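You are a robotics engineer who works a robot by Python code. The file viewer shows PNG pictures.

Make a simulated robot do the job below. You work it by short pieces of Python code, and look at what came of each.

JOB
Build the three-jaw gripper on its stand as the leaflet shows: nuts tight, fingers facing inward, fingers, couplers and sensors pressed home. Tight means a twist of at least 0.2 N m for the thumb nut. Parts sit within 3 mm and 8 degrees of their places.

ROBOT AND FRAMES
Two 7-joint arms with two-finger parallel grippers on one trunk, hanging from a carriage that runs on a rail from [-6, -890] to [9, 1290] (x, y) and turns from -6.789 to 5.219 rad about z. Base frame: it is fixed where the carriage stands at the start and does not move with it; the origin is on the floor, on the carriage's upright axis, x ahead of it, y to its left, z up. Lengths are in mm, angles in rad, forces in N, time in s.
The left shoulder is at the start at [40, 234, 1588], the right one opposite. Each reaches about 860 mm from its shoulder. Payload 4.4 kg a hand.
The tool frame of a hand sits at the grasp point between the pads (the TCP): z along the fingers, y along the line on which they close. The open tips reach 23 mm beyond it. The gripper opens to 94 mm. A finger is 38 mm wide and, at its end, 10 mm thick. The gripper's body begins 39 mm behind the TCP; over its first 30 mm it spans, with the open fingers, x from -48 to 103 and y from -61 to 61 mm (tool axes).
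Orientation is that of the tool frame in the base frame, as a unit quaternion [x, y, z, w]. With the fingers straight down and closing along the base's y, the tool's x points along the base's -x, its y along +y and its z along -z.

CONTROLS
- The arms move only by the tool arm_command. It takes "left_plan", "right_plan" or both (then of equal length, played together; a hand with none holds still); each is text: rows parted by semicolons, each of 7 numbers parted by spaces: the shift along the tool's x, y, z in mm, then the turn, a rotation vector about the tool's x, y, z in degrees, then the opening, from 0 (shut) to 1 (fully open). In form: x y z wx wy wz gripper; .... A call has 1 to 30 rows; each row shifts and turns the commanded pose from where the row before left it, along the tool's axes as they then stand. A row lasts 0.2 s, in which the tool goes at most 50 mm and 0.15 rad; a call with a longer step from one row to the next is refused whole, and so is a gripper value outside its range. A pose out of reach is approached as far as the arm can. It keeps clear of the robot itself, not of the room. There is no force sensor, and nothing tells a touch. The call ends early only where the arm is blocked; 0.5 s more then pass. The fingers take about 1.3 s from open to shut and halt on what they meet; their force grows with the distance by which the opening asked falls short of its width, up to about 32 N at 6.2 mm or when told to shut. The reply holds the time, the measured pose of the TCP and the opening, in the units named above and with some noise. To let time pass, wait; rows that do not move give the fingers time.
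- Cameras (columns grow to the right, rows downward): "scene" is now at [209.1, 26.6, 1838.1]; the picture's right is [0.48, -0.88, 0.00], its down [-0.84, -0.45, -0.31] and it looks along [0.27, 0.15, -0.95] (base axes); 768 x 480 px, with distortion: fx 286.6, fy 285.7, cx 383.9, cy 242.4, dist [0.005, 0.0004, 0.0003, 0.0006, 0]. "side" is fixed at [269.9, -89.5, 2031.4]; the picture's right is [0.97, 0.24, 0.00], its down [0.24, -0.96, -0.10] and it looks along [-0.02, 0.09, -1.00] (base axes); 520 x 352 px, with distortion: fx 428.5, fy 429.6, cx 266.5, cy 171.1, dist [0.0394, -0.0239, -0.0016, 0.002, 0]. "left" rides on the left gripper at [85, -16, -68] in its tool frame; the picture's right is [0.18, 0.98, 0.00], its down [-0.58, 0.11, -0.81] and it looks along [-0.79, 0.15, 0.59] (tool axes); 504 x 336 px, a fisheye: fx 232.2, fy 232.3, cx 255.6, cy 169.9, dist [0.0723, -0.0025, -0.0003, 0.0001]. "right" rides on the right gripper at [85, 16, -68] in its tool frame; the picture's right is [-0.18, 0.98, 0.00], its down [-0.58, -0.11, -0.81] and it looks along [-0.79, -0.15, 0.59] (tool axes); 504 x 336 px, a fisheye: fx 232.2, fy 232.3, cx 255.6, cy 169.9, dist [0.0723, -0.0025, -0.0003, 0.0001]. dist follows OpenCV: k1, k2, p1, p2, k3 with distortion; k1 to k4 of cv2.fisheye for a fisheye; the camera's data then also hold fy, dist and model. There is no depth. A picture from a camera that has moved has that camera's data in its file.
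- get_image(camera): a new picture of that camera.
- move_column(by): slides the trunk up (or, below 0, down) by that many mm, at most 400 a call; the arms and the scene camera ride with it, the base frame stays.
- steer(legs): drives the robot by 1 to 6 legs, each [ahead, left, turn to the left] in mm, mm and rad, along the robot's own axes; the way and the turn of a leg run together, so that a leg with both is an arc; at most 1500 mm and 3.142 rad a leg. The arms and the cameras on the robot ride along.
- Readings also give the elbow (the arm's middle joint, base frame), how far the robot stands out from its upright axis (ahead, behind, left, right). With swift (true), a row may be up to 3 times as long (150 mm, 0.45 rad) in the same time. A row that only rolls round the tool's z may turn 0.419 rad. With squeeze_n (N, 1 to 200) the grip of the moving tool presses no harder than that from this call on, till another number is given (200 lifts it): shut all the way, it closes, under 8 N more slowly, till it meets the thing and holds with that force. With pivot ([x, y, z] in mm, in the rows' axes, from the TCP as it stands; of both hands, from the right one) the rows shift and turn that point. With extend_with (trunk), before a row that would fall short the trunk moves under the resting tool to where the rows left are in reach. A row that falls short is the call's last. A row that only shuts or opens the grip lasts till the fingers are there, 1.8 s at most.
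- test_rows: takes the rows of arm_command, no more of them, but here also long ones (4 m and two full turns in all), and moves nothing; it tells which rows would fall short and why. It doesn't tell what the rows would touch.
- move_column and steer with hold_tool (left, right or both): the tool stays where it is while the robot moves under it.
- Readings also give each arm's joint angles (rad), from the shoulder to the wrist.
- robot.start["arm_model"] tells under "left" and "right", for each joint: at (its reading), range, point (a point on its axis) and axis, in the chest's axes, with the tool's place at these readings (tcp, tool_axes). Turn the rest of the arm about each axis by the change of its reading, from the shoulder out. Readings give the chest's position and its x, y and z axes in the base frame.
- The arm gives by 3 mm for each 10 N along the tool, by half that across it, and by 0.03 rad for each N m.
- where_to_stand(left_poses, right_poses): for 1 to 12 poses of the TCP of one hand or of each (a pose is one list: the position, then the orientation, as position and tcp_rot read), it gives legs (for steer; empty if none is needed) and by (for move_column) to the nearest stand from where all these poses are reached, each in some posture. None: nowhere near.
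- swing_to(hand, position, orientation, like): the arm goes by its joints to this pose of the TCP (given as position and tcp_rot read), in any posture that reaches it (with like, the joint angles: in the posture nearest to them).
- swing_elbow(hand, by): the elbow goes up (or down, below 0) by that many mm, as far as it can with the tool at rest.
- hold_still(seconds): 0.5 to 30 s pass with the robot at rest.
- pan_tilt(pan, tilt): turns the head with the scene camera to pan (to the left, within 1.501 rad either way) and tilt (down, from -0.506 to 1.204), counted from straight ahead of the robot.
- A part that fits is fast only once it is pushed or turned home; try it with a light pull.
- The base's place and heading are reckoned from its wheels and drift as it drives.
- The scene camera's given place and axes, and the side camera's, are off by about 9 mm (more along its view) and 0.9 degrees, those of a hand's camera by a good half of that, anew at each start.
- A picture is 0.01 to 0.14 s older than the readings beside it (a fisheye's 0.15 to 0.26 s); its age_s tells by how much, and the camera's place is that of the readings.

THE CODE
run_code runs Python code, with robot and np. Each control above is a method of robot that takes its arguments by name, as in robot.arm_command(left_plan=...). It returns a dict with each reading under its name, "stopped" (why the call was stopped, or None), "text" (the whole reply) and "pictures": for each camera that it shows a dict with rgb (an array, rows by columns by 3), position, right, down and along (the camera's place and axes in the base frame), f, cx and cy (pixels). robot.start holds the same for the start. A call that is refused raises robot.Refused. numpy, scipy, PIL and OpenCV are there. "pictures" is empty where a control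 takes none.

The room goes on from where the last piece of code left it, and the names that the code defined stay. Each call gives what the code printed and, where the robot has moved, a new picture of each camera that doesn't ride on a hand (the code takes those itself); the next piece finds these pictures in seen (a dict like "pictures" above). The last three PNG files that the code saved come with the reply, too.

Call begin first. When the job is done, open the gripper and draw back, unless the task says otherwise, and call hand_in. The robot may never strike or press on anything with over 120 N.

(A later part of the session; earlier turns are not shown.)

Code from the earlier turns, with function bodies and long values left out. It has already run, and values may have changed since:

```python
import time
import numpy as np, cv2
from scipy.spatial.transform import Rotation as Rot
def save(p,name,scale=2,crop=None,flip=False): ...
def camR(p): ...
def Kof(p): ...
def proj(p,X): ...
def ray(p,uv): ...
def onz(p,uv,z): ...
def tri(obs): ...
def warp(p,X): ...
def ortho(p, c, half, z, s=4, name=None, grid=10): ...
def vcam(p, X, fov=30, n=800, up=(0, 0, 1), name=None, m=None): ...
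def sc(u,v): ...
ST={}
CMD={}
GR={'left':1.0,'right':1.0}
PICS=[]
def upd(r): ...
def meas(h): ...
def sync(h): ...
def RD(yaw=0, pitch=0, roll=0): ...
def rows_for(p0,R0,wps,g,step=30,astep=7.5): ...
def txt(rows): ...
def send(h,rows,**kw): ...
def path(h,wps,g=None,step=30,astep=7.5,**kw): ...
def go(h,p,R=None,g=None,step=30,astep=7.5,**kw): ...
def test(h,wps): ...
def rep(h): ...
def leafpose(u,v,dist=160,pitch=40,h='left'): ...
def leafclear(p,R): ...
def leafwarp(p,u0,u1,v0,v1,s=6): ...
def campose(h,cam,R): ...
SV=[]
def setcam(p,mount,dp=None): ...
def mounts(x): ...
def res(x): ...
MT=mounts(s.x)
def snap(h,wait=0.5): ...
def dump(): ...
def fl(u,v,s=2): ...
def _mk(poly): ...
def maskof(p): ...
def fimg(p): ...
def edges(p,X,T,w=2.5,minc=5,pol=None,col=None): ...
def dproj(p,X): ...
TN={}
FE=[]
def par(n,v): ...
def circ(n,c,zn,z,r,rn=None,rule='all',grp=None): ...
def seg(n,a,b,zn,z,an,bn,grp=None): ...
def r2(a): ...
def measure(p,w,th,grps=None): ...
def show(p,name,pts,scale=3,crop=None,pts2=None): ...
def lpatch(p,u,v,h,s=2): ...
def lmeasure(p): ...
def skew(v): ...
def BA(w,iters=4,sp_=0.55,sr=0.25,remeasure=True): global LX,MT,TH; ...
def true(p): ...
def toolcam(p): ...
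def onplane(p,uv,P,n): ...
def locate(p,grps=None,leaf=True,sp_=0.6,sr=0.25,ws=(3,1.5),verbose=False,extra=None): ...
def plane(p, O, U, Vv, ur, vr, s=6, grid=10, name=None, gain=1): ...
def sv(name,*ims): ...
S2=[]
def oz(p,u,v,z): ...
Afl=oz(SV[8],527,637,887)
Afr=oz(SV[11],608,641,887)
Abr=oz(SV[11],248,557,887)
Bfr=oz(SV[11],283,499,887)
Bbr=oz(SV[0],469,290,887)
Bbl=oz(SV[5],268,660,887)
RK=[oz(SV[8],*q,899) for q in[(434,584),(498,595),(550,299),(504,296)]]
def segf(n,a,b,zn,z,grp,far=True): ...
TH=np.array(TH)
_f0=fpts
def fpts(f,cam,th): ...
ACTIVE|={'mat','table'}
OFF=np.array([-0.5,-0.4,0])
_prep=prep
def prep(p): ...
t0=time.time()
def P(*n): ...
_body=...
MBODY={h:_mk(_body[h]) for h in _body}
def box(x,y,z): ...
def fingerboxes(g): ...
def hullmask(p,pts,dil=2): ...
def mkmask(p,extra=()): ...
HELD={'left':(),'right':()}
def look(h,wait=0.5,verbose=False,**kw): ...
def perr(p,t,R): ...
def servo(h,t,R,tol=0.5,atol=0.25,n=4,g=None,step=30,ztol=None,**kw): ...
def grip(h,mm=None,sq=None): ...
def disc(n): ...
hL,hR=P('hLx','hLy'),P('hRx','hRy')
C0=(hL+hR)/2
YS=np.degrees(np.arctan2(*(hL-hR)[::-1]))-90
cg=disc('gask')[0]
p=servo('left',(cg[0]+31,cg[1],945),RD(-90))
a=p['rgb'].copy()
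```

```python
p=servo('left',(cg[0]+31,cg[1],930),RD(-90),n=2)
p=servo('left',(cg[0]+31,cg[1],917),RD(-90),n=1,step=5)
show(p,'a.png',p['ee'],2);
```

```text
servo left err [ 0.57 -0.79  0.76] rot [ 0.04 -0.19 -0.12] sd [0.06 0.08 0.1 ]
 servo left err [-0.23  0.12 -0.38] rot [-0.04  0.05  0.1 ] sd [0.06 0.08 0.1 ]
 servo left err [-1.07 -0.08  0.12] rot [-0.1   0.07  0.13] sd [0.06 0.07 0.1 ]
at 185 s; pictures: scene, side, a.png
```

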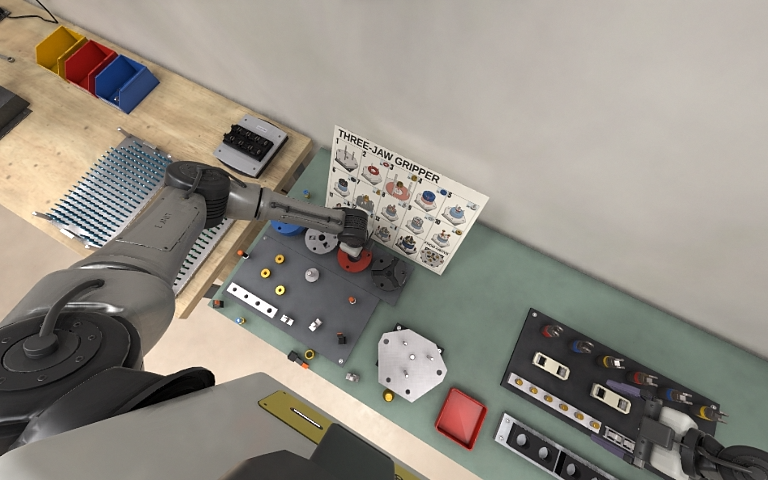

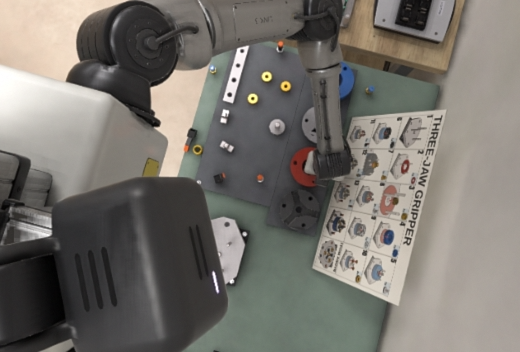

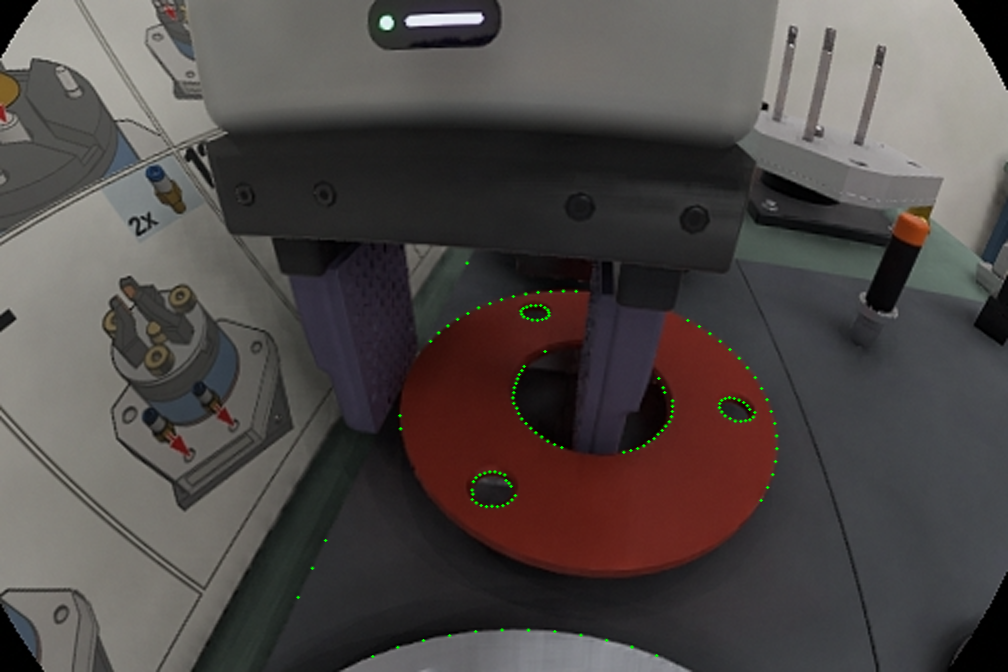

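```python
def cpts(c,r,z,cam,rule='all',ds=1.5):
    m=int(np.clip(2*np.pi*r/ds,14,120)); t=np.arange(m)*2*np.pi/m; cs,sn=np.cos(t),np.sin(t)
    X=np.c_[c[0]+r*cs,c[1]+r*sn,np.full(m,float(z))]; d=(X[:,0]-cam[0])*cs+(X[:,1]-cam[1])*sn
    k={'all':np.ones(m,bool),'far':d>0,'near':d<0}[rule]
    return X[k],np.c_[-sn,cs,0*cs][k]
def spts(a,b,ds=1.5,trim=0.7):
    a,b=np.array(a,float),np.array(b,float);L=np.linalg.norm(b-a);m=max(2,int(L/ds));t=np.linspace(trim/L,1-trim/L,m)
    return a+t[:,None]*(b-a),np.tile((b-a)/L,(m,1))
def silh(c,r0,z0,r1,z1,cam,ds=1.5):
    # silhouette lines of a vertical frustum
    d=np.array(cam[:2])-np.array(c);D=np.linalg.norm(d);a0=np.arctan2(d[1],d[0]);k=(r1-r0)/(z1-z0)
    q=(r0+k*(cam[2]-z0))/D
    if abs(q)>=1: return []
    return [spts((c[0]+r0*np.cos(a),c[1]+r0*np.sin(a),z0),(c[0]+r1*np.cos(a),c[1]+r1*np.sin(a),z1),ds) for a in(a0+np.arccos(q),a0-np.arccos(q))]
def cat(L): return np.concatenate([a[0] for a in L]),np.concatenate([a[1] for a in L])
def discmodel(ri,th,rh=4.7):
    def m(cam):
        L=[cpts((0,0),52.2,0,cam,'far',2.5)]
        if th: L.append(cpts((0,0),52.2,-th,cam,'near',3))
        if ri: L.append(cpts((0,0),ri,0,cam))
        for k in range(3): L.append(cpts(r2(180+120*k)@(41,0),rh,0,cam))
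        return cat(L)
    return m
def fitobj(pics,model,t,R,sig=(3,3,3,3,3,3),ws=(4,2.5,1.5),name=None,minc=5,scale=3,crop=None,verbose=True,col=None):
    # pose of an object in the frame of the pictures; sig: prior in mm and degrees (frame axes)
    if isinstance(pics,dict): pics=[pics]
    t0=np.array(t,float);R0=R;x=np.zeros(6);Wp=1/np.r_[sig[:3],np.radians(sig[3:])]**2
    pose=lambda x:(t0+x[:3],Rot.from_rotvec(x[3:])*R0)
    for w in ws:
        t,R=pose(x);O=[]
        for p in pics:
            X,T=model(R.inv().apply(p['position']-t));ok,e,n,g=edges(p,t+R.apply(X),R.apply(T),w,minc,col=col);O.append((p,X[ok],e[ok],n[ok],X))
        for it in range(8):
            t,R=pose(x);H=np.diag(Wp);b=-Wp*x;rs=[]
            for p,X,e,n,_ in O:
                if len(X)==0: continue
                Y=t+R.apply(X);u,J=dproj(p,Y);r=((u-e)*n).sum(1);g=np.einsum('ni,nij->nj',n,J);A=np.c_[g,np.cross(Y-t,g)]
                W=4/(1+(r/(0.35*max(1,w-it*0.7)))**2);H=H+A.T@(A*W[:,None]);b=b-A.T@(W*r);rs.append(r)
            x=x+np.linalg.solve(H,b)
    t,R=pose(x);sd=np.sqrt(np.diag(np.linalg.inv(H)));rs=np.concatenate(rs)
    if verbose: print('fit t',t,'drot',np.degrees(x[3:]),'n',len(rs),'med %.2f'%np.median(np.abs(rs)),'sd',sd[:3],np.degrees(sd[3:]))
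    if name:
        ims=[]
        for p,X,e,n,XA in O:
            u=proj(p,t+R.apply(XA));c=crop or (max(0,int(u[:,0].min())-12),max(0,int(u[:,1].min())-12),min(504,int(u[:,0].max())+12),min(336,int(u[:,1].max())+12))
            ims.append(show(p,None,e,scale,c,u))
        sv(name,*ims)
    return t,R
def inhand(p):
    q=toolcam(p); q['mask']=p['gmask']; return q
def totool(p,t,R): return p['Rw'].inv().apply(np.array(t,float)-p['t']),p['Rw'].inv()*R
def toworld(p,t,R): return p['t']+p['Rw'].apply(t),p['Rw']*R
def RZ(a): return Rot.from_euler('z',a,degrees=True)
def tcpfor(G,t,R):
    Rt=R*G[1].inv(); return np.array(t,float)-Rt.apply(G[0]),Rt
G0=totool(p,np.r_[cg,903.83],RZ(-0.43))
ACTIVE-={'gask'}
grip('left',0,25)
go('left',CMD['left'][0]+[0,0,30],step=10)
p=look('left')
G=fitobj(inhand(p),discmodel(21.6,4),*G0,name='a.png'); print(G0[0])
```

```text
gap 39.3
fit t [ -0.52 -31.62  13.92] drot [ 0.14 -0.85  0.18] n 189 med 0.22 sd [0.1  0.04 0.11] [0.11 0.13 0.12]
[  0.17 -29.92  13.32]
at 193 s; pictures: scene, side, a.png
```

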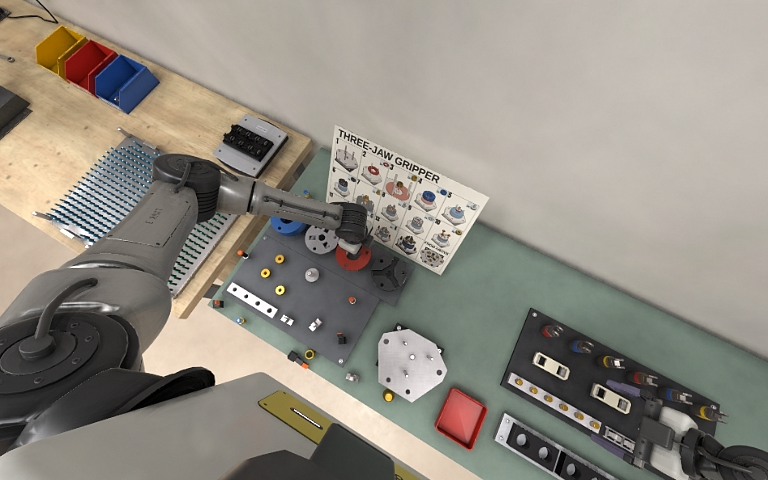

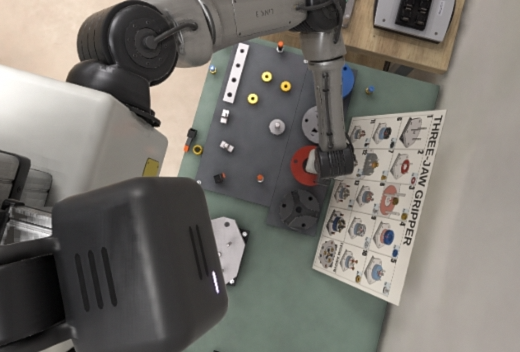

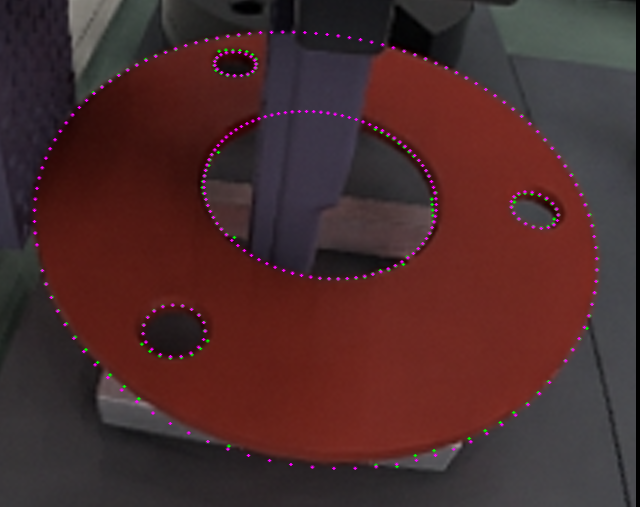

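```python
def thinmodel(ri,th,rh=4.7):
    def m(cam):
        L=[cpts((0,0),52.15,0,cam,'far',2.5),cpts((0,0),52.15,-th,cam,'near',2.5)]
        for c,r in [((0,0),ri)]+[(r2(180+120*k)@(41,0),rh) for k in range(3)]:
            L+=[cpts(c,r,0,cam,'near'),cpts(c,r,-th,cam,'far')]
        return cat(L)
    return m
for th in(1.5,2,2.5,3): G=fitobj(inhand(p),thinmodel(21.6,th),*G0)
G=fitobj(inhand(p),thinmodel(21.6,2),*G0,name='a.png')
def cyl(r,z0,z1,n=24): 
    t=np.arange(n)*2*np.pi/n; return np.array([[r*np.cos(a),r*np.sin(a),z] for a in t for z in(z0,z1)])
HELD['left']=(G[0]+G[1].apply(cyl(53,0,-2)),)
go('left',CMD['left'][0]+[-10,0,115])
T=tcpfor(G,np.r_[C0,1040],RZ(YS)); print(T[0])
p=servo('left',*T,n=3)
G=fitobj(inhand(p),thinmodel(21.6,2),*G)
show(p,'b.png',p['ee'],2);
```

```text
fit t [ -0.15 -31.49  13.68] drot [ 0.21 -0.81  0.04] n 211 med 0.20 sd [0.08 0.04 0.11] [0.1  0.12 0.13]
fit t [ -0.25 -31.5   13.67] drot [ 0.2  -0.65  0.26] n 209 med 0.18 sd [0.08 0.04 0.1 ] [0.1  0.12 0.14]
fit t [ -0.31 -31.51  13.49] drot [ 0.18 -0.43  0.26] n 209 med 0.14 sd [0.08 0.04 0.1 ] [0.1  0.12 0.14]
fit t [ -0.41 -31.52  13.34] drot [ 0.1  -0.23  0.14] n 208 med 0.25 sd [0.08 0.05 0.11] [0.1  0.13 0.16]
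fit t [ -0.25 -31.5   13.67] drot [ 0.2  -0.65  0.26] n 209 med 0.18 sd [0.08 0.04 0.1 ] [0.1  0.12 0.14]
[ 214.76 -231.03 1053.74]
 servo left err [-0.26 -1.33  1.78] rot [-0.16  0.31  0.34] sd [0.15 0.19 0.16]
 servo left err [0.93 0.38 0.72] rot [ 0.14 -0.16 -0.13] sd [0.15 0.19 0.16]
 servo left err [ 0.13 -0.32 -0.54] rot [ 0.22 -0.11 -0.18] sd [0.15 0.19 0.16]
fit t [ -0.31 -31.55  13.76] drot [-0.01  0.14 -0.06] n 198 med 0.17 sd [0.08 0.04 0.1 ] [0.11 0.13 0.13]
at 202 s; pictures: scene, side, a.png, b.png
```

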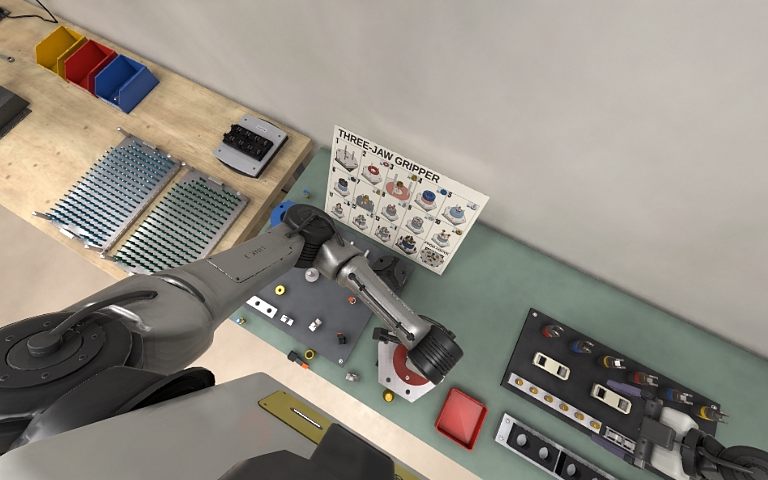

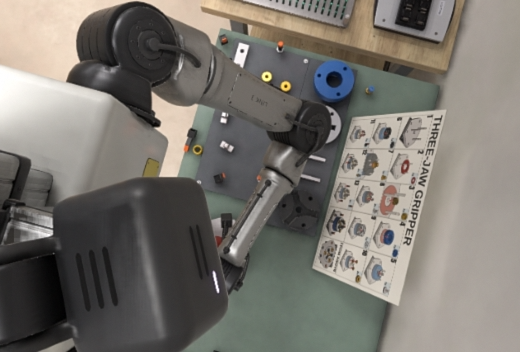

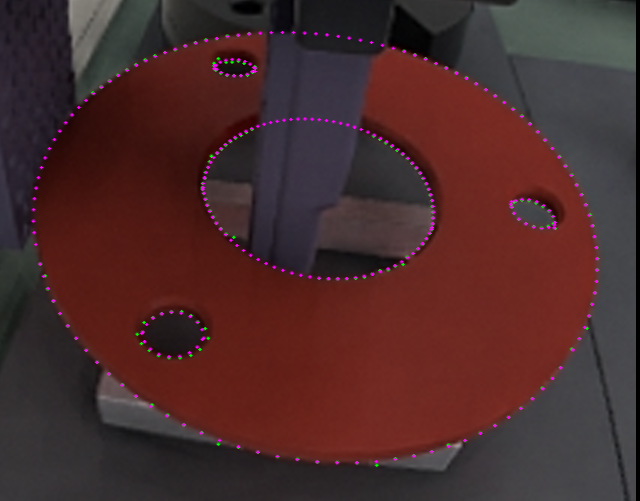

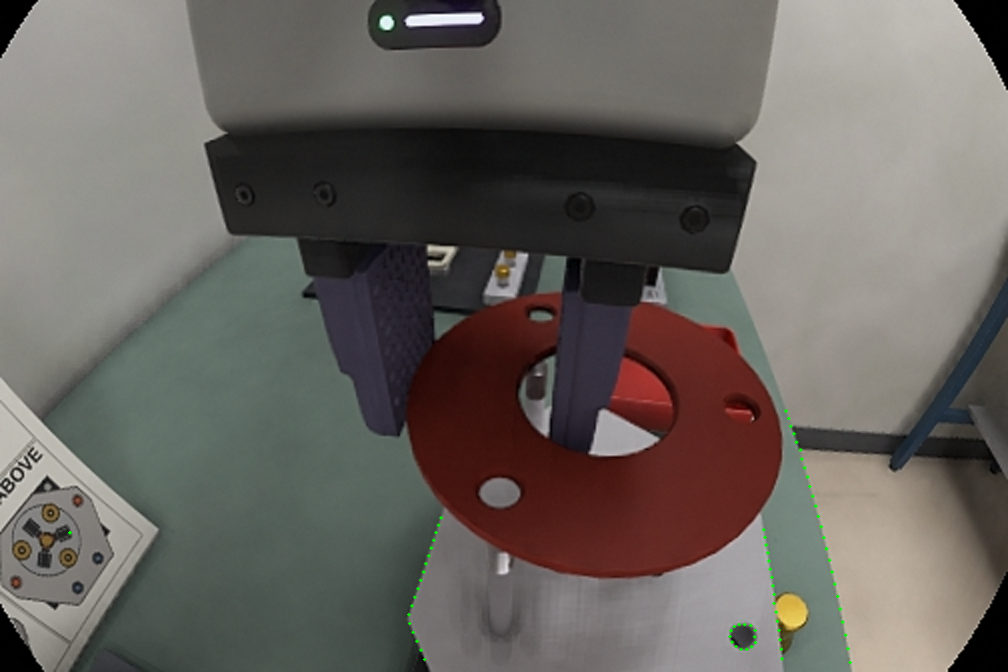

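```python
def viewpose(h,cam,tgt,ang=27):
    d=np.array(tgt,float)-np.array(cam,float); az=np.degrees(np.arctan2(d[1],d[0])); dl=np.degrees(np.arctan2(-d[2],np.hypot(d[0],d[1])))
    R=RD(az,90-dl-ang); return np.array(cam,float)-R.apply(MT[h][0]),R
VP=viewpose('right',(290,-435,1040),(183,-231,990)); print(VP[0],VP[0]+VP[1].apply([0,0,22]),VP[0]-VP[1].apply([0,0,162]))
print(test('right',[((300,-480,1110),VP[1]),VP]))
```

```text
[ 250.29 -322.8  1065.98] [ 242.37 -307.72 1052.06] [ 308.56 -433.91 1168.47]
every row is in reach
at 204 s; pictures: scene, side
```

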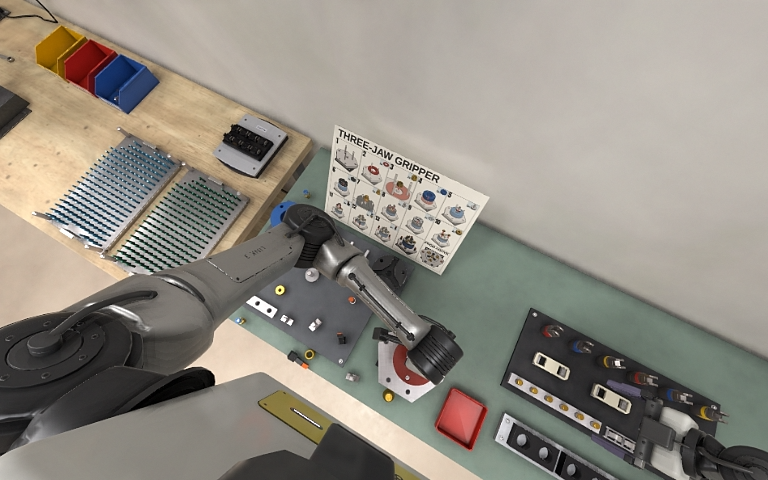

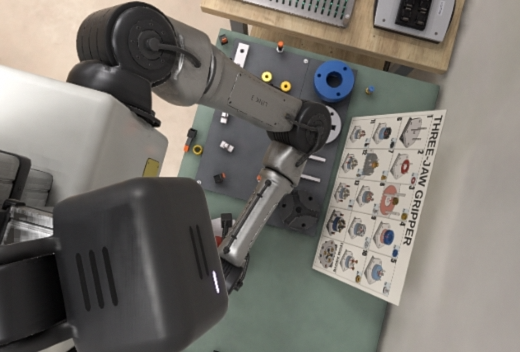

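```python
VP=viewpose('right',(297,-448,1040),(183,-231,990))
path('right',[((300,-480,1110),VP[1]),VP]); rep('right')
G=fitobj(inhand(p),thinmodel(21.6,2.5),*G)
T=tcpfor(G,np.r_[C0,1022],RZ(YS))
p=servo('left',*T,n=3,tol=0.4,step=10)
q=look('right',verbose=True)
def stud(k): return C0+r2(YS+180+120*k)@(41,0)
tw=toworld(p,*G); print('gasket',tw[0]-np.r_[C0,0],tw[1].as_euler('xyz',degrees=True))
show(p,'a.png',p['ee'],2);show(q,'b.png',q['ee'],3,pts2=proj(q,np.array([np.r_[stud(k),1016] for k in range(3)])));
```

```text
right pos [ 255.9 -335.6 1067.1] err [-1.47  0.53 -0.35] rot err [-0.25  0.01 -0.35] gap 94.2 q [0.382, 0.984, -1.148, 2.037, -1.464, 0.986, 1.703] chest z 1485.9
fit t [ -0.36 -31.54  13.56] drot [-0.01  0.17 -0.09] n 199 med 0.19 sd [0.08 0.04 0.11] [0.1  0.13 0.13]
 servo left err [ 1.41  0.41 -0.68] rot [-0.14 -0.01  0.02] sd [0.15 0.2  0.19]
 servo left err [-0.51 -0.74 -0.68] rot [-0.07 -0.03 -0.01] sd [0.15 0.2  0.19]
 servo left err [-0.39 -0.58  0.21] rot [-0.11 -0.03  0.03] sd [0.15 0.2  0.19]
loc right 96 n 7 leaf 0 med 0.08 dp [ 0.76 -0.01 -0.4  -0.04 -0.09 -0.07] sd [0.36 0.6  0.54]
gasket [  -0.38   -0.62 1022.19] [-0.11 -0.03 -0.41]
at 212 s; pictures: scene, side, a.png, b.png
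```

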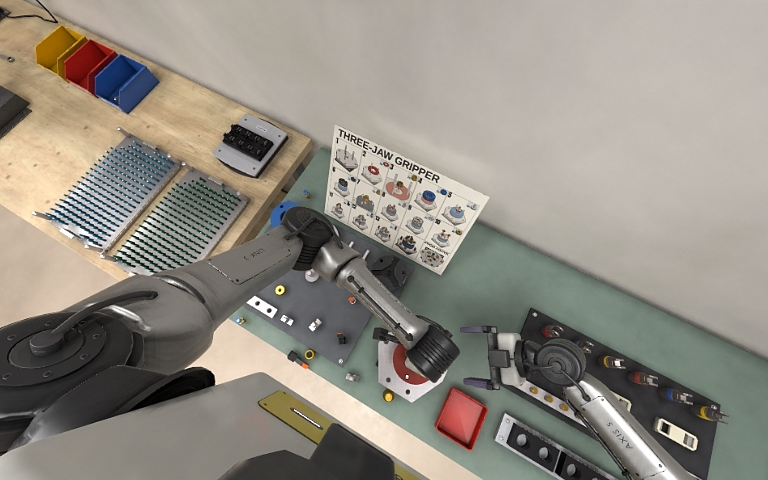

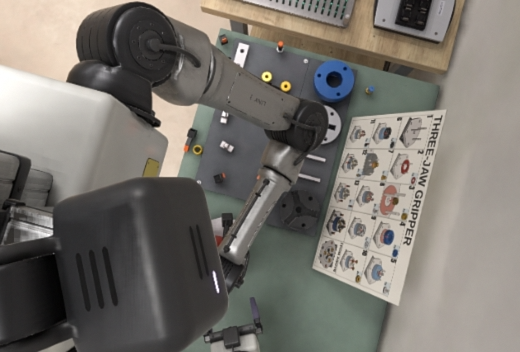

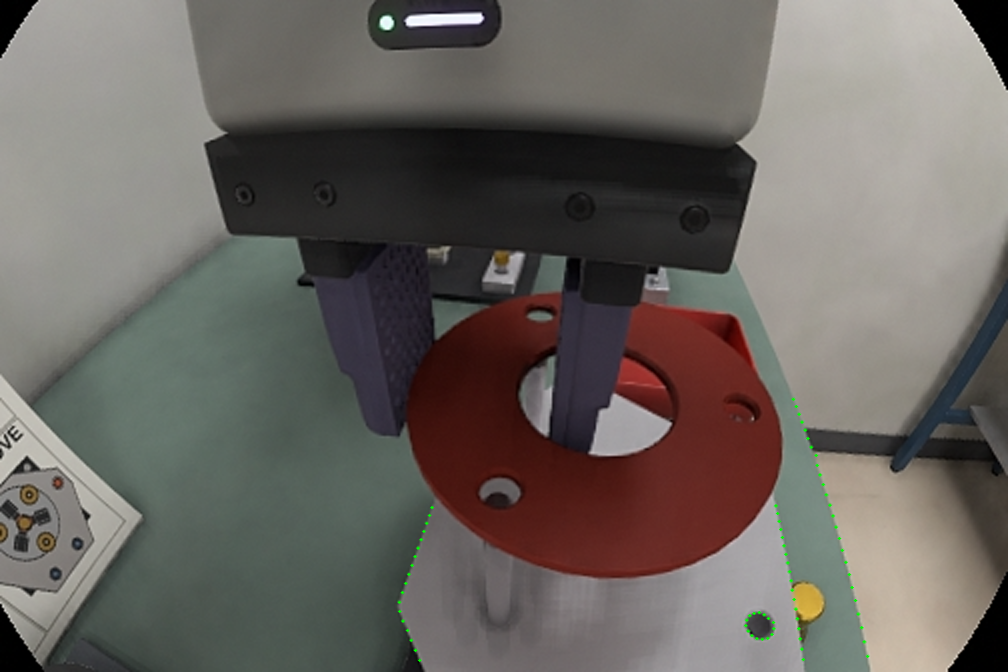

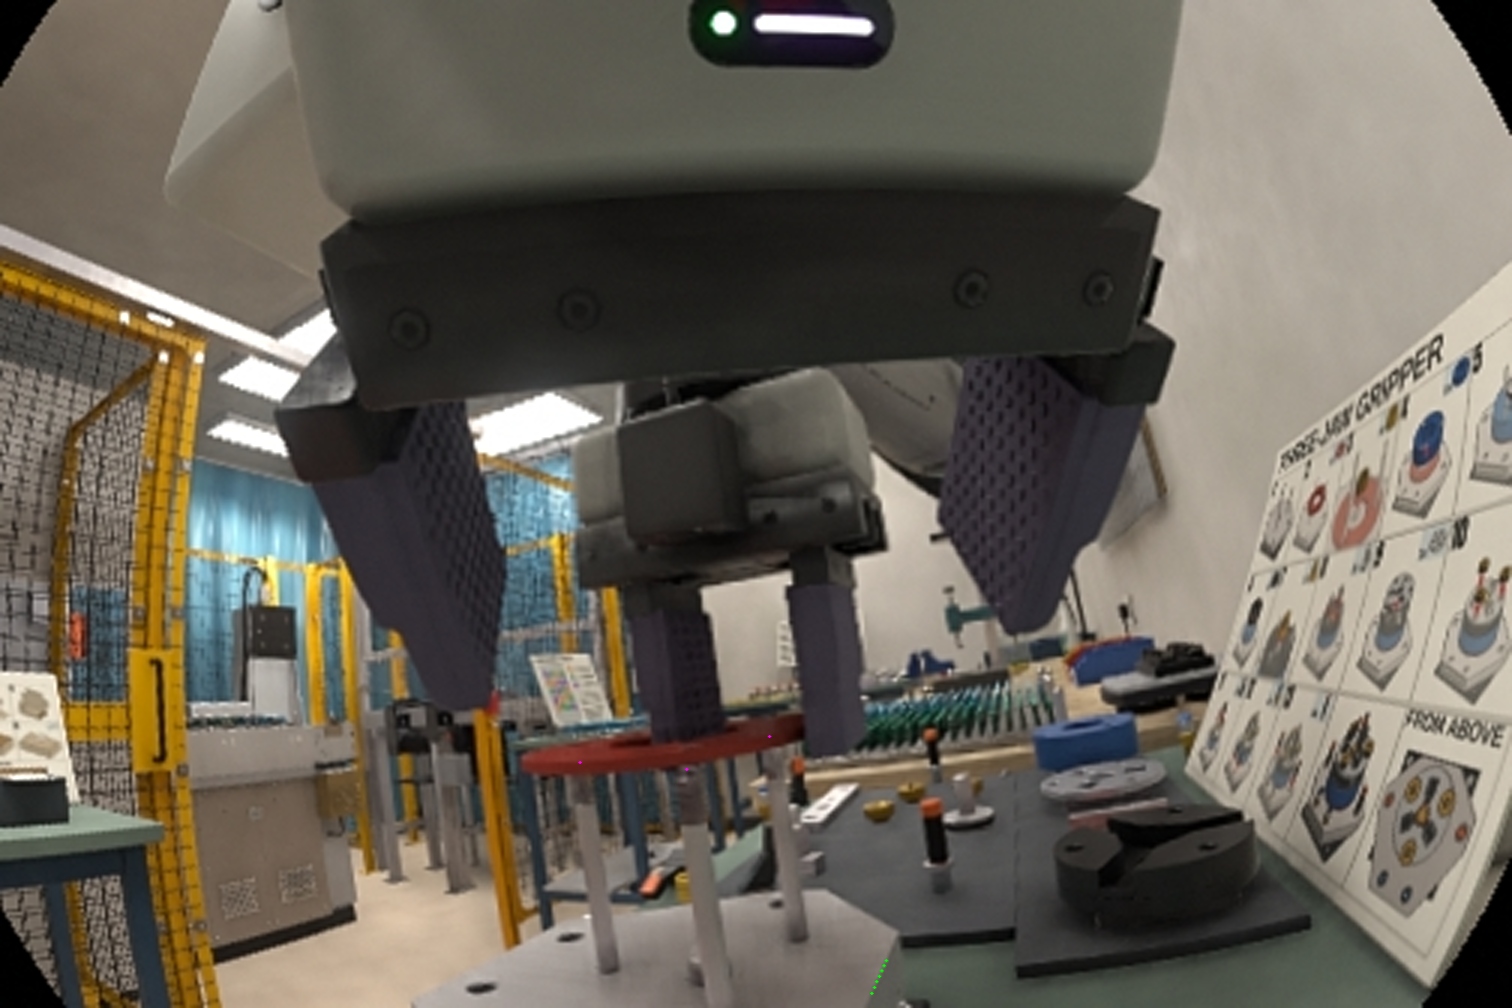

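```python
go('left',CMD['left'][0]+[0.3,0.5,0])
go('left',CMD['left'][0]+[0,0,-13],step=2)
p=look('left');G2=fitobj(inhand(p),thinmodel(21.6,2.5),*G)
tw=toworld(p,*G2); print('gasket',tw[0]-np.r_[C0,0],tw[1].as_euler('xyz',degrees=True))
q=look('right'); sv('a.png',show(p,None,None,3,(100,20,340,220)),show(q,None,None,4,(180,0,380,150)))
```

```text
fit t [ -0.46 -31.61  13.59] drot [-0.05 -0.25  0.23] n 199 med 0.19 sd [0.08 0.04 0.1 ] [0.1  0.13 0.12]
gasket [   0.54    0.35 1009.  ] [-0.6  -0.03 -0.6 ]
at 216 s; pictures: scene, side, a.png
```

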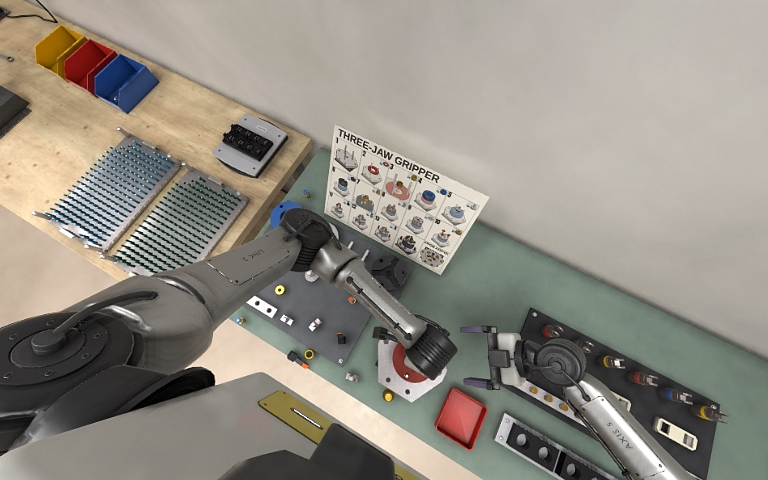

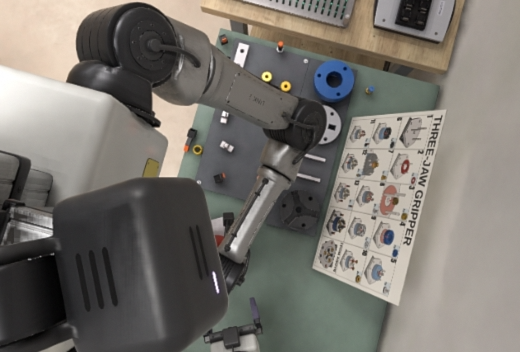

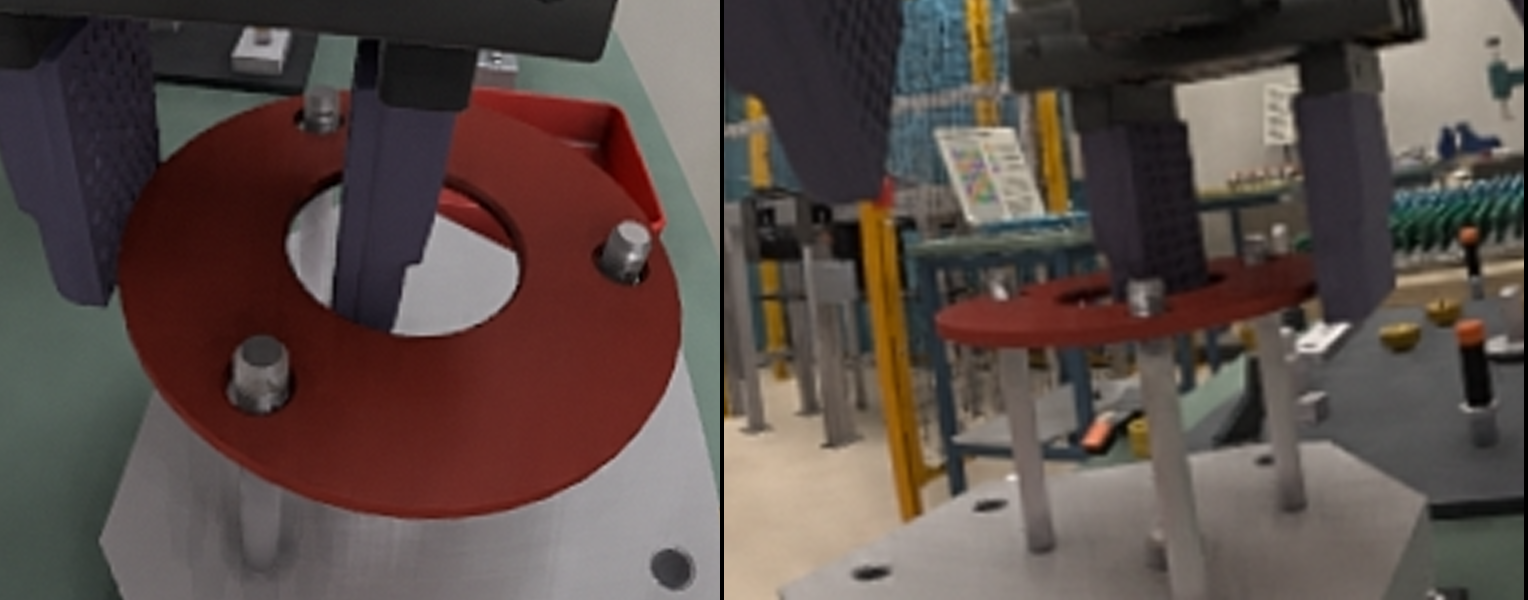

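```python
go('left',CMD['left'][0]+[-0.3,-0.2,-22],step=4)
p=look('left');G2=fitobj(inhand(p),thinmodel(21.6,2.5),*G)
tw=toworld(p,*G2); print('gasket',tw[0]-np.r_[C0,0],tw[1].as_euler('xyz',degrees=True))
go('left',CMD['left'][0]+[0,0,-21],step=4)
p=look('left');G2=fitobj(inhand(p),thinmodel(21.6,2.5),*G)
tw=toworld(p,*G2); print('gasket',tw[0]-np.r_[C0,0],tw[1].as_euler('xyz',degrees=True),p['t'])
q1=look('right')
grip('left',52,200); HELD['left']=()
q2=look('right')
go('left',CMD['left'][0]+[0,0,85],step=15)
p=look('left')
sv('a.png',show(q1,None,None,4,(180,0,380,150)),show(q2,None,None,4,(180,0,380,150))); save(p,'b.png',flip=True)
```

```text
fit t [ -0.39 -31.62  13.56] drot [-0.13 -0.05 -0.05] n 186 med 0.18 sd [0.08 0.04 0.1 ] [0.11 0.13 0.14]
gasket [ -0.55   0.37 987.15] [-0.28 -0.25 -0.44]
fit t [ -0.45 -31.65  13.68] drot [-0.11 -0.17  0.13] n 186 med 0.19 sd [0.08 0.04 0.11] [0.12 0.13 0.13]
gasket [ -0.45   0.35 965.48] [-0.4  -0.17 -0.52] [ 214.45 -230.41  979.25]
gap 52.2
at 224 s; pictures: scene, side, a.png, b.png
```

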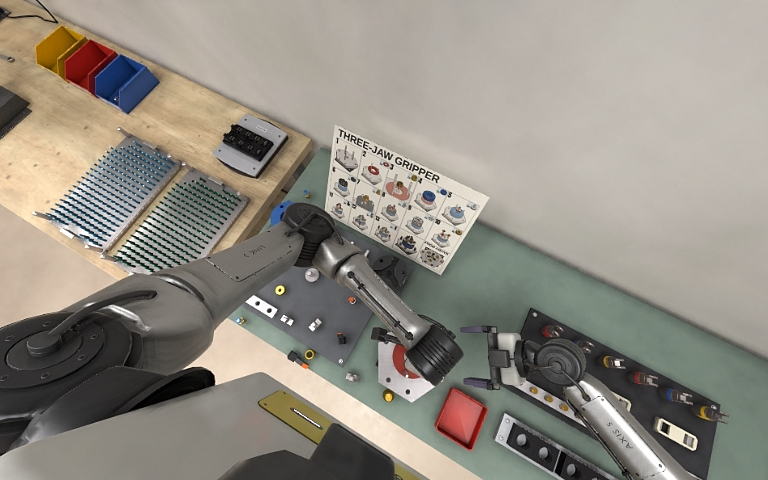

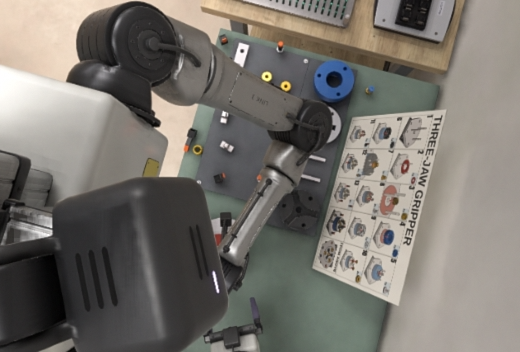

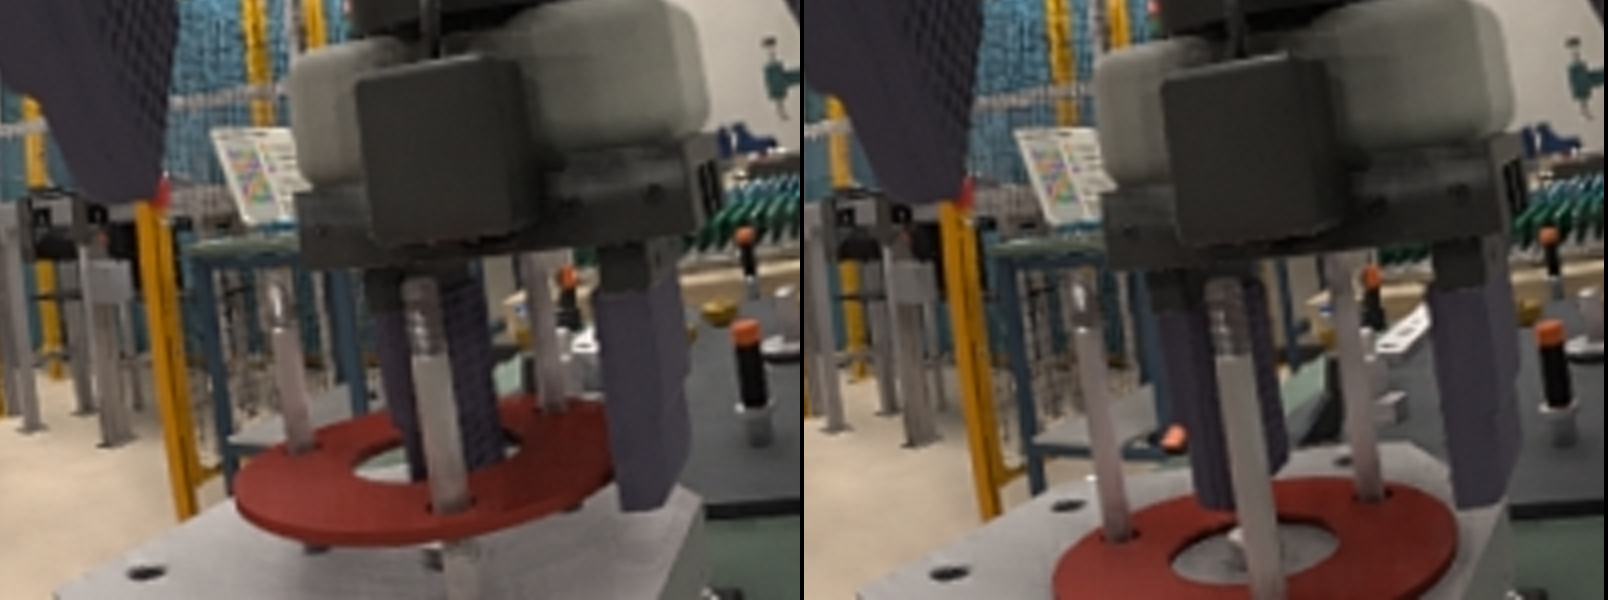

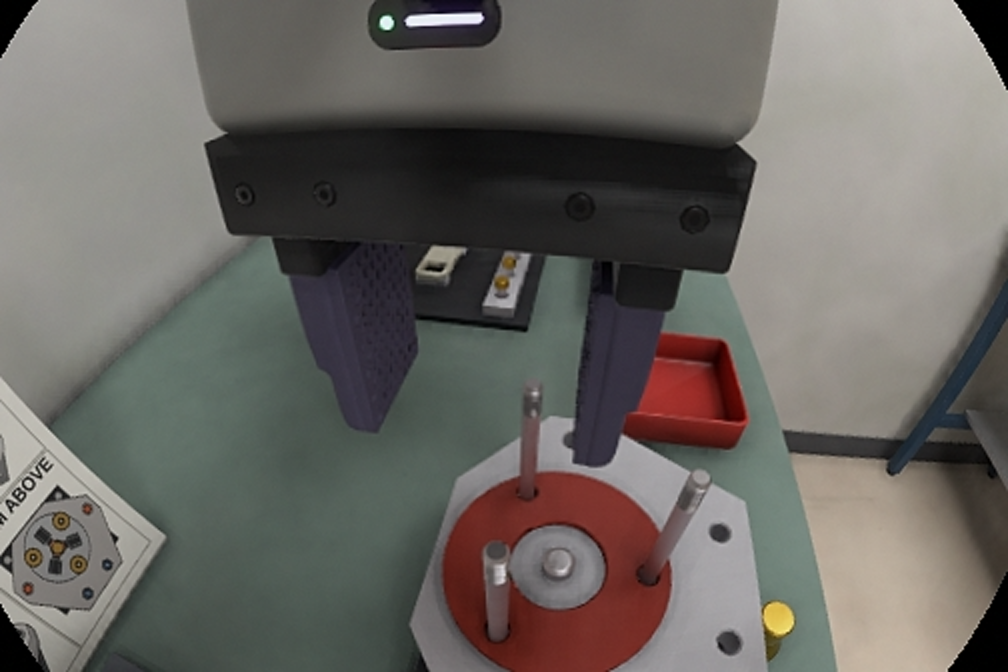

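```python
fitobj(p,thinmodel(21.6,2.5),np.r_[C0,938.7],RZ(YS))
go('left',(150,-60,1060),RD(-90),g=1)
SP=[]
for w in [((50,15,960),RD(-90,0)),((60,20,960),RD(-135,0)),((50,25,960),RD(-180,0)),((40,25,965),RD(-180,-15))]:
    go('left',*w); SP.append(look('left',verbose=True)); rep('left')
save(SP[0],'a.png',flip=True);save(SP[2],'b.png',flip=True)
sv('c.png',ortho(SP[3],(40,25),(45,60),902,7),ortho(SP[3],(40,25),(45,60),884,7))
```

```text
fit t [ 183.56 -231.83  939.43] drot [-0.26  0.32 -1.24] n 227 med 0.11 sd [0.06 0.11 0.26] [0.27 0.27 0.19]
loc left 104 n 40 leaf 0 med 0.17 dp [ 0.77  0.31 -0.46  0.07  0.01  0.21] sd [0.15 0.5  0.41]
left pos [ 46.9  17.9 960.2] err [-3.1  2.9  0.2] rot err [ 0.16  0.16 -0.08] gap 93.9 q [0.478, 0.773, -2.122, 2.224, 0.07, -1.346, 0.37] chest z 1487.3
loc left 105 n 54 leaf 0 med 0.09 dp [-0.05  0.03  0.14  0.1   0.03  0.19] sd [0.21 0.45 0.33]
left pos [ 59.1  21.5 959.3] err [-0.9  1.5 -0.7] rot err [ 0.04 -0.11  0.18] gap 93.9 q [0.564, 0.757, -2.19, 2.22, 0.099, -1.318, -0.37] chest z 1488.5
loc left 106 n 112 leaf 0 med 0.1 dp [-0.81  0.63  0.52 -0.05  0.02 -0.17] sd [0.14 0.21 0.16]
left pos [ 50.   24.6 960.3] err [ 0.  -0.4  0.3] rot err [ 0.11 -0.11  0.11] gap 93.9 q [0.545, 0.77, -2.199, 2.229, 0.07, -1.323, -1.147] chest z 1486.7
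loc left 107 n 121 leaf 0 med 0.15 dp [ 0.55  0.08  0.15  0.12 -0.02 -0.38] sd [0.12 0.2  0.13]
left pos [ 38.9  25.5 965.7] err [-1.1  0.5  0.7] rot err [0.21 0.3  0.14] gap 93.9 q [0.389, 0.773, -2.178, 2.22, -0.29, -1.489, -1.101] chest z 1486.7
at 234 s; pictures: scene, side, a.png, b.png, c.png
```

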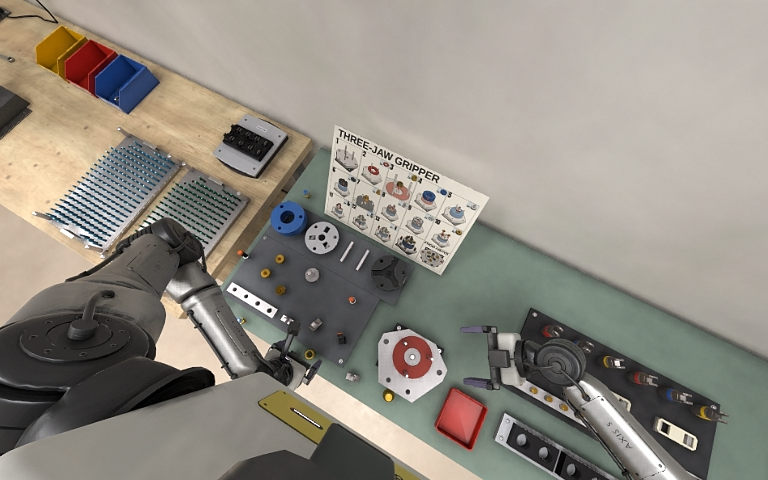

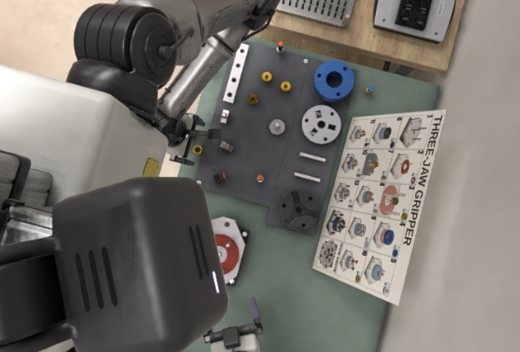

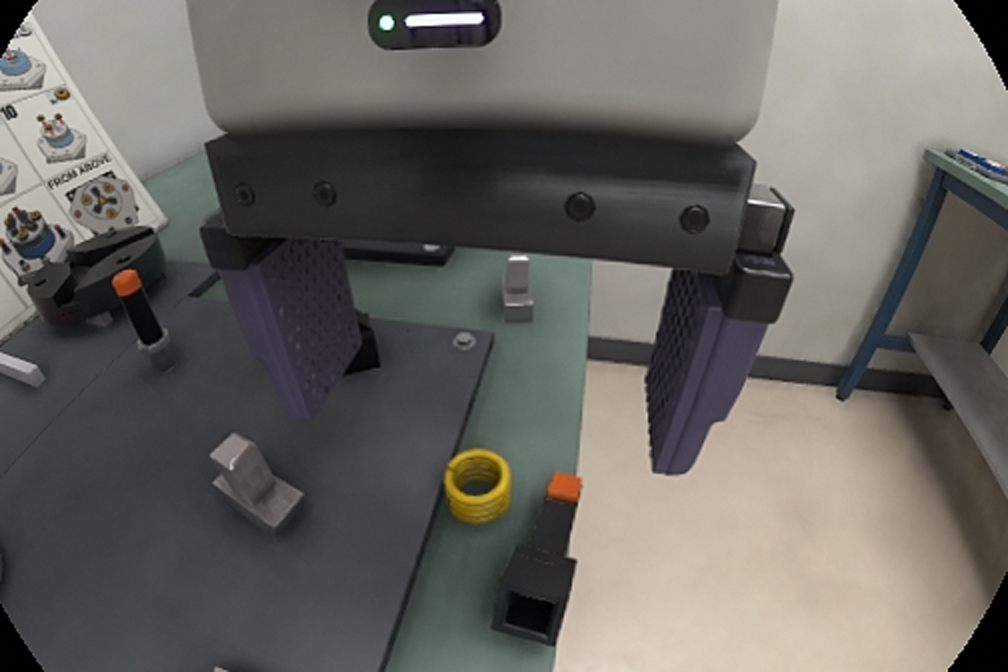

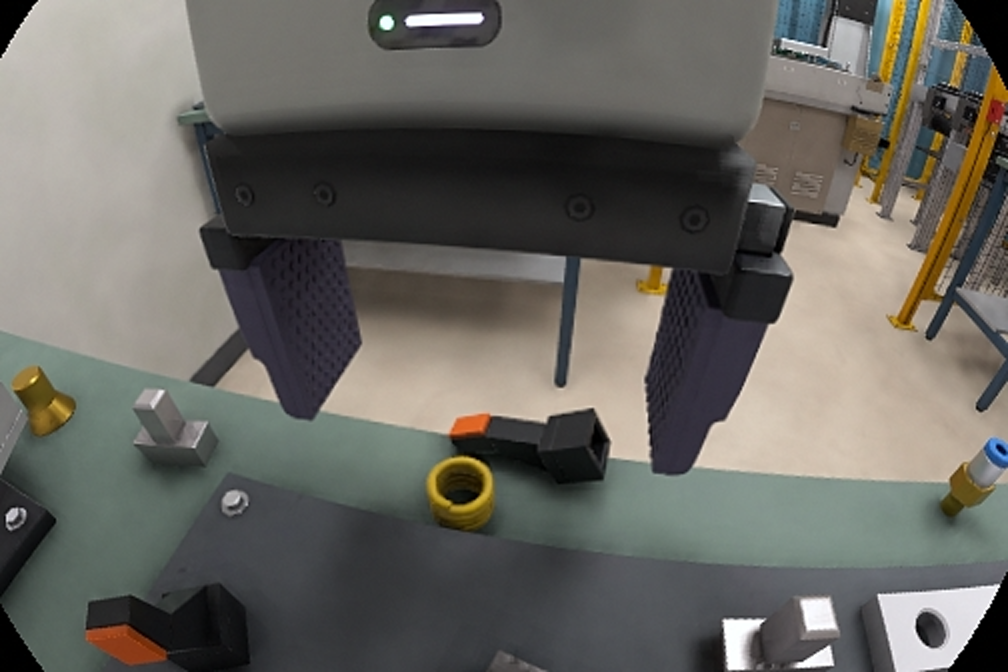

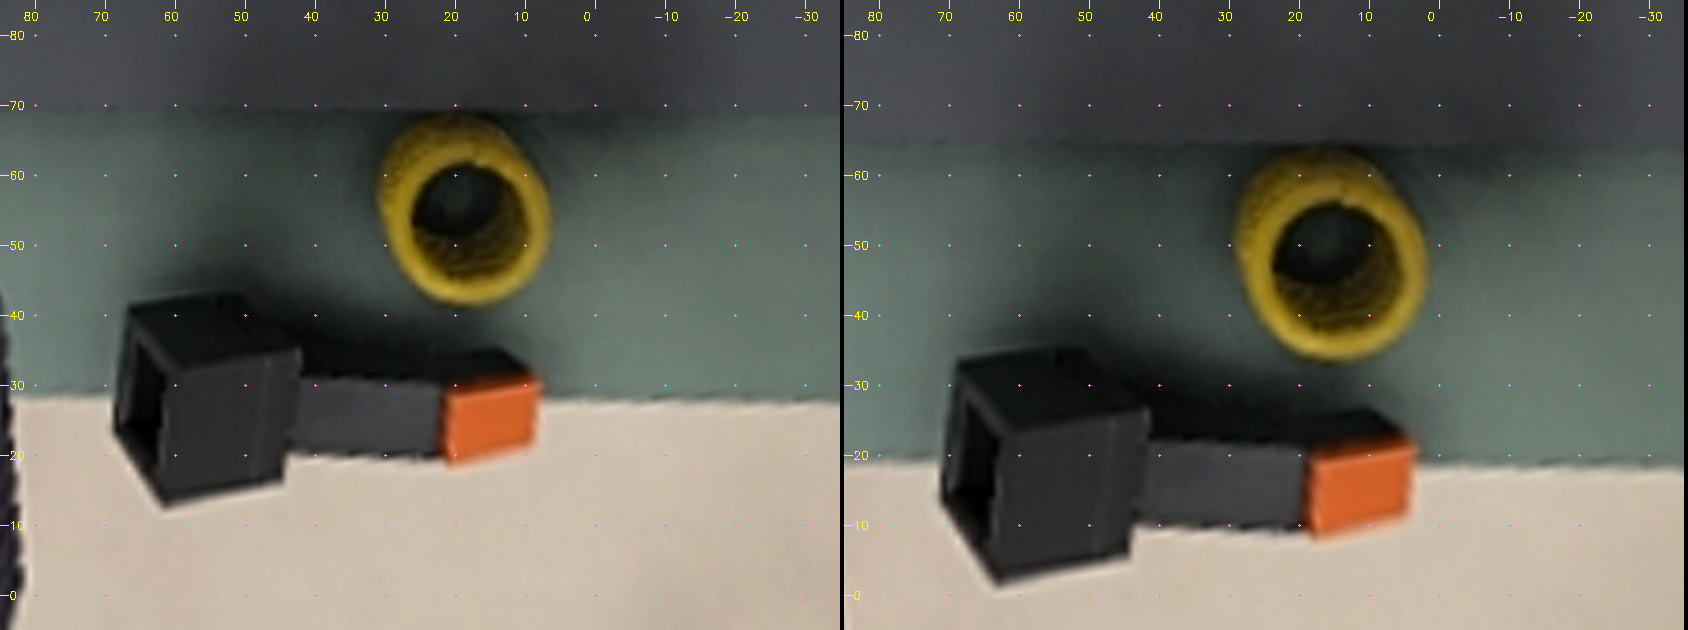

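```python
print(tri([(SP[0],fl(478,473)),(SP[2],fl(461,482))]))
Xs=tri([(SP[0],fl(478,473)),(SP[2],fl(461,482))])[0]
ims=[plane(p,(Xs[0],Xs[1],0),np.cross((Xs-p['position'])*[1,1,0]/np.linalg.norm((Xs-p['position'])[:2]),(0,0,1)),(0,0,1),(-25,25),(865,925),8) for p in SP[:3]]
sv('a.png',*ims)
print('pad corners',tri([(SP[0],fl(554,473)),(SP[2],fl(451,434))]),tri([(SP[0],fl(581,478)),(SP[2],fl(457,418))]))
print('socket corners',tri([(SP[0],fl(506,590)),(SP[2],fl(588,438))]),tri([(SP[0],fl(563,602)),(SP[2],fl(594,409))]),tri([(SP[0],fl(492,627)),(SP[2],fl(604,478))]),tri([(SP[0],fl(556,643)),(SP[2],fl(610,443))]))
```

```text
(array([ 51.77,  16.87, 898.58]), array([0.53, 0.53]))
pad corners (array([ 24.96,   5.92, 890.97]), array([0., 0.])) (array([ 14.62,   5.67, 889.58]), array([0.04, 0.04]))
socket corners (array([ 33.16,  60.32, 908.63]), array([1.01, 1.01])) (array([ 17.51,  61.58, 908.12]), array([0.51, 0.51])) (array([ 36.68,  67.68, 892.18]), array([0.42, 0.42])) (array([ 17.62,  69.47, 890.89]), array([0.89, 0.89]))
at 234 s; pictures: a.png
```

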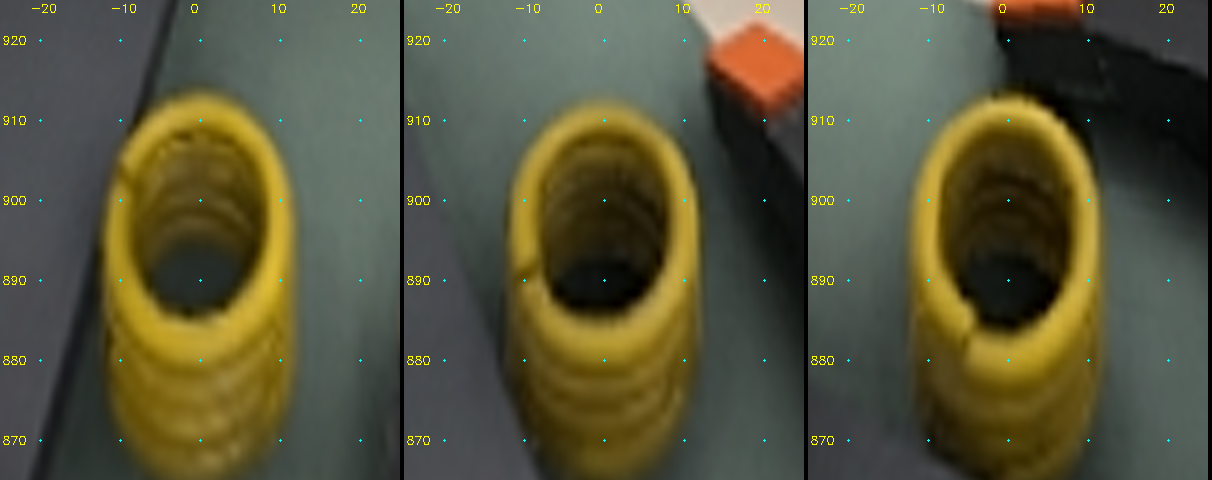

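```python
def springmodel(cam):
    return cat([cpts((0,0),11.4,-0.9,cam,'far',1.2),cpts((0,0),8.7,-0.9,cam,'near',1.2)]+silh((0,0),12,-15,12,-3,cam,1.2))
Sx=fitobj(SP,springmodel,Xs,RZ(0),sig=(3,3,3,.01,.01,.01),name='a.png',scale=6)
grip('left',38)
p=servo('left',(Sx[0][0]+6,Sx[0][1],935),RD(-180),n=3)
Sp=fitobj(p,springmodel,Sx[0],RZ(0),sig=(2,2,.3,.01,.01,.01))
p=servo('left',(Sp[0][0]+6,Sp[0][1],Sx[0][2]-6+22),RD(-180),n=2,step=6)
save(p,'b.png',flip=True)
```

```text
fit t [ 51.91  16.97 899.48] drot [-0.  0.  0.] n 288 med 0.27 sd [0.05 0.05 0.1 ] [0.01 0.01 0.01]
gap 38.2
 servo left err [-0.26  1.01  0.42] rot [ 0.04 -0.14  0.09] sd [0.14 0.19 0.13]
 servo left err [0.17 0.31 0.47] rot [-0.05 -0.23  0.14] sd [0.14 0.19 0.13]
fit t [ 52.13  16.98 899.45] drot [-0. -0.  0.] n 73 med 0.18 sd [0.26 0.09 0.26] [0.01 0.01 0.01]
 servo left err [0.68 0.43 0.46] rot [-0.22  0.23  0.12] sd [0.27 0.37 0.28]
 servo left err [-0.29 -0.46 -0.52] rot [ 0.48  0.   -0.39] sd [0.27 0.36 0.27]
at 241 s; pictures: scene, side, a.png, b.png
```

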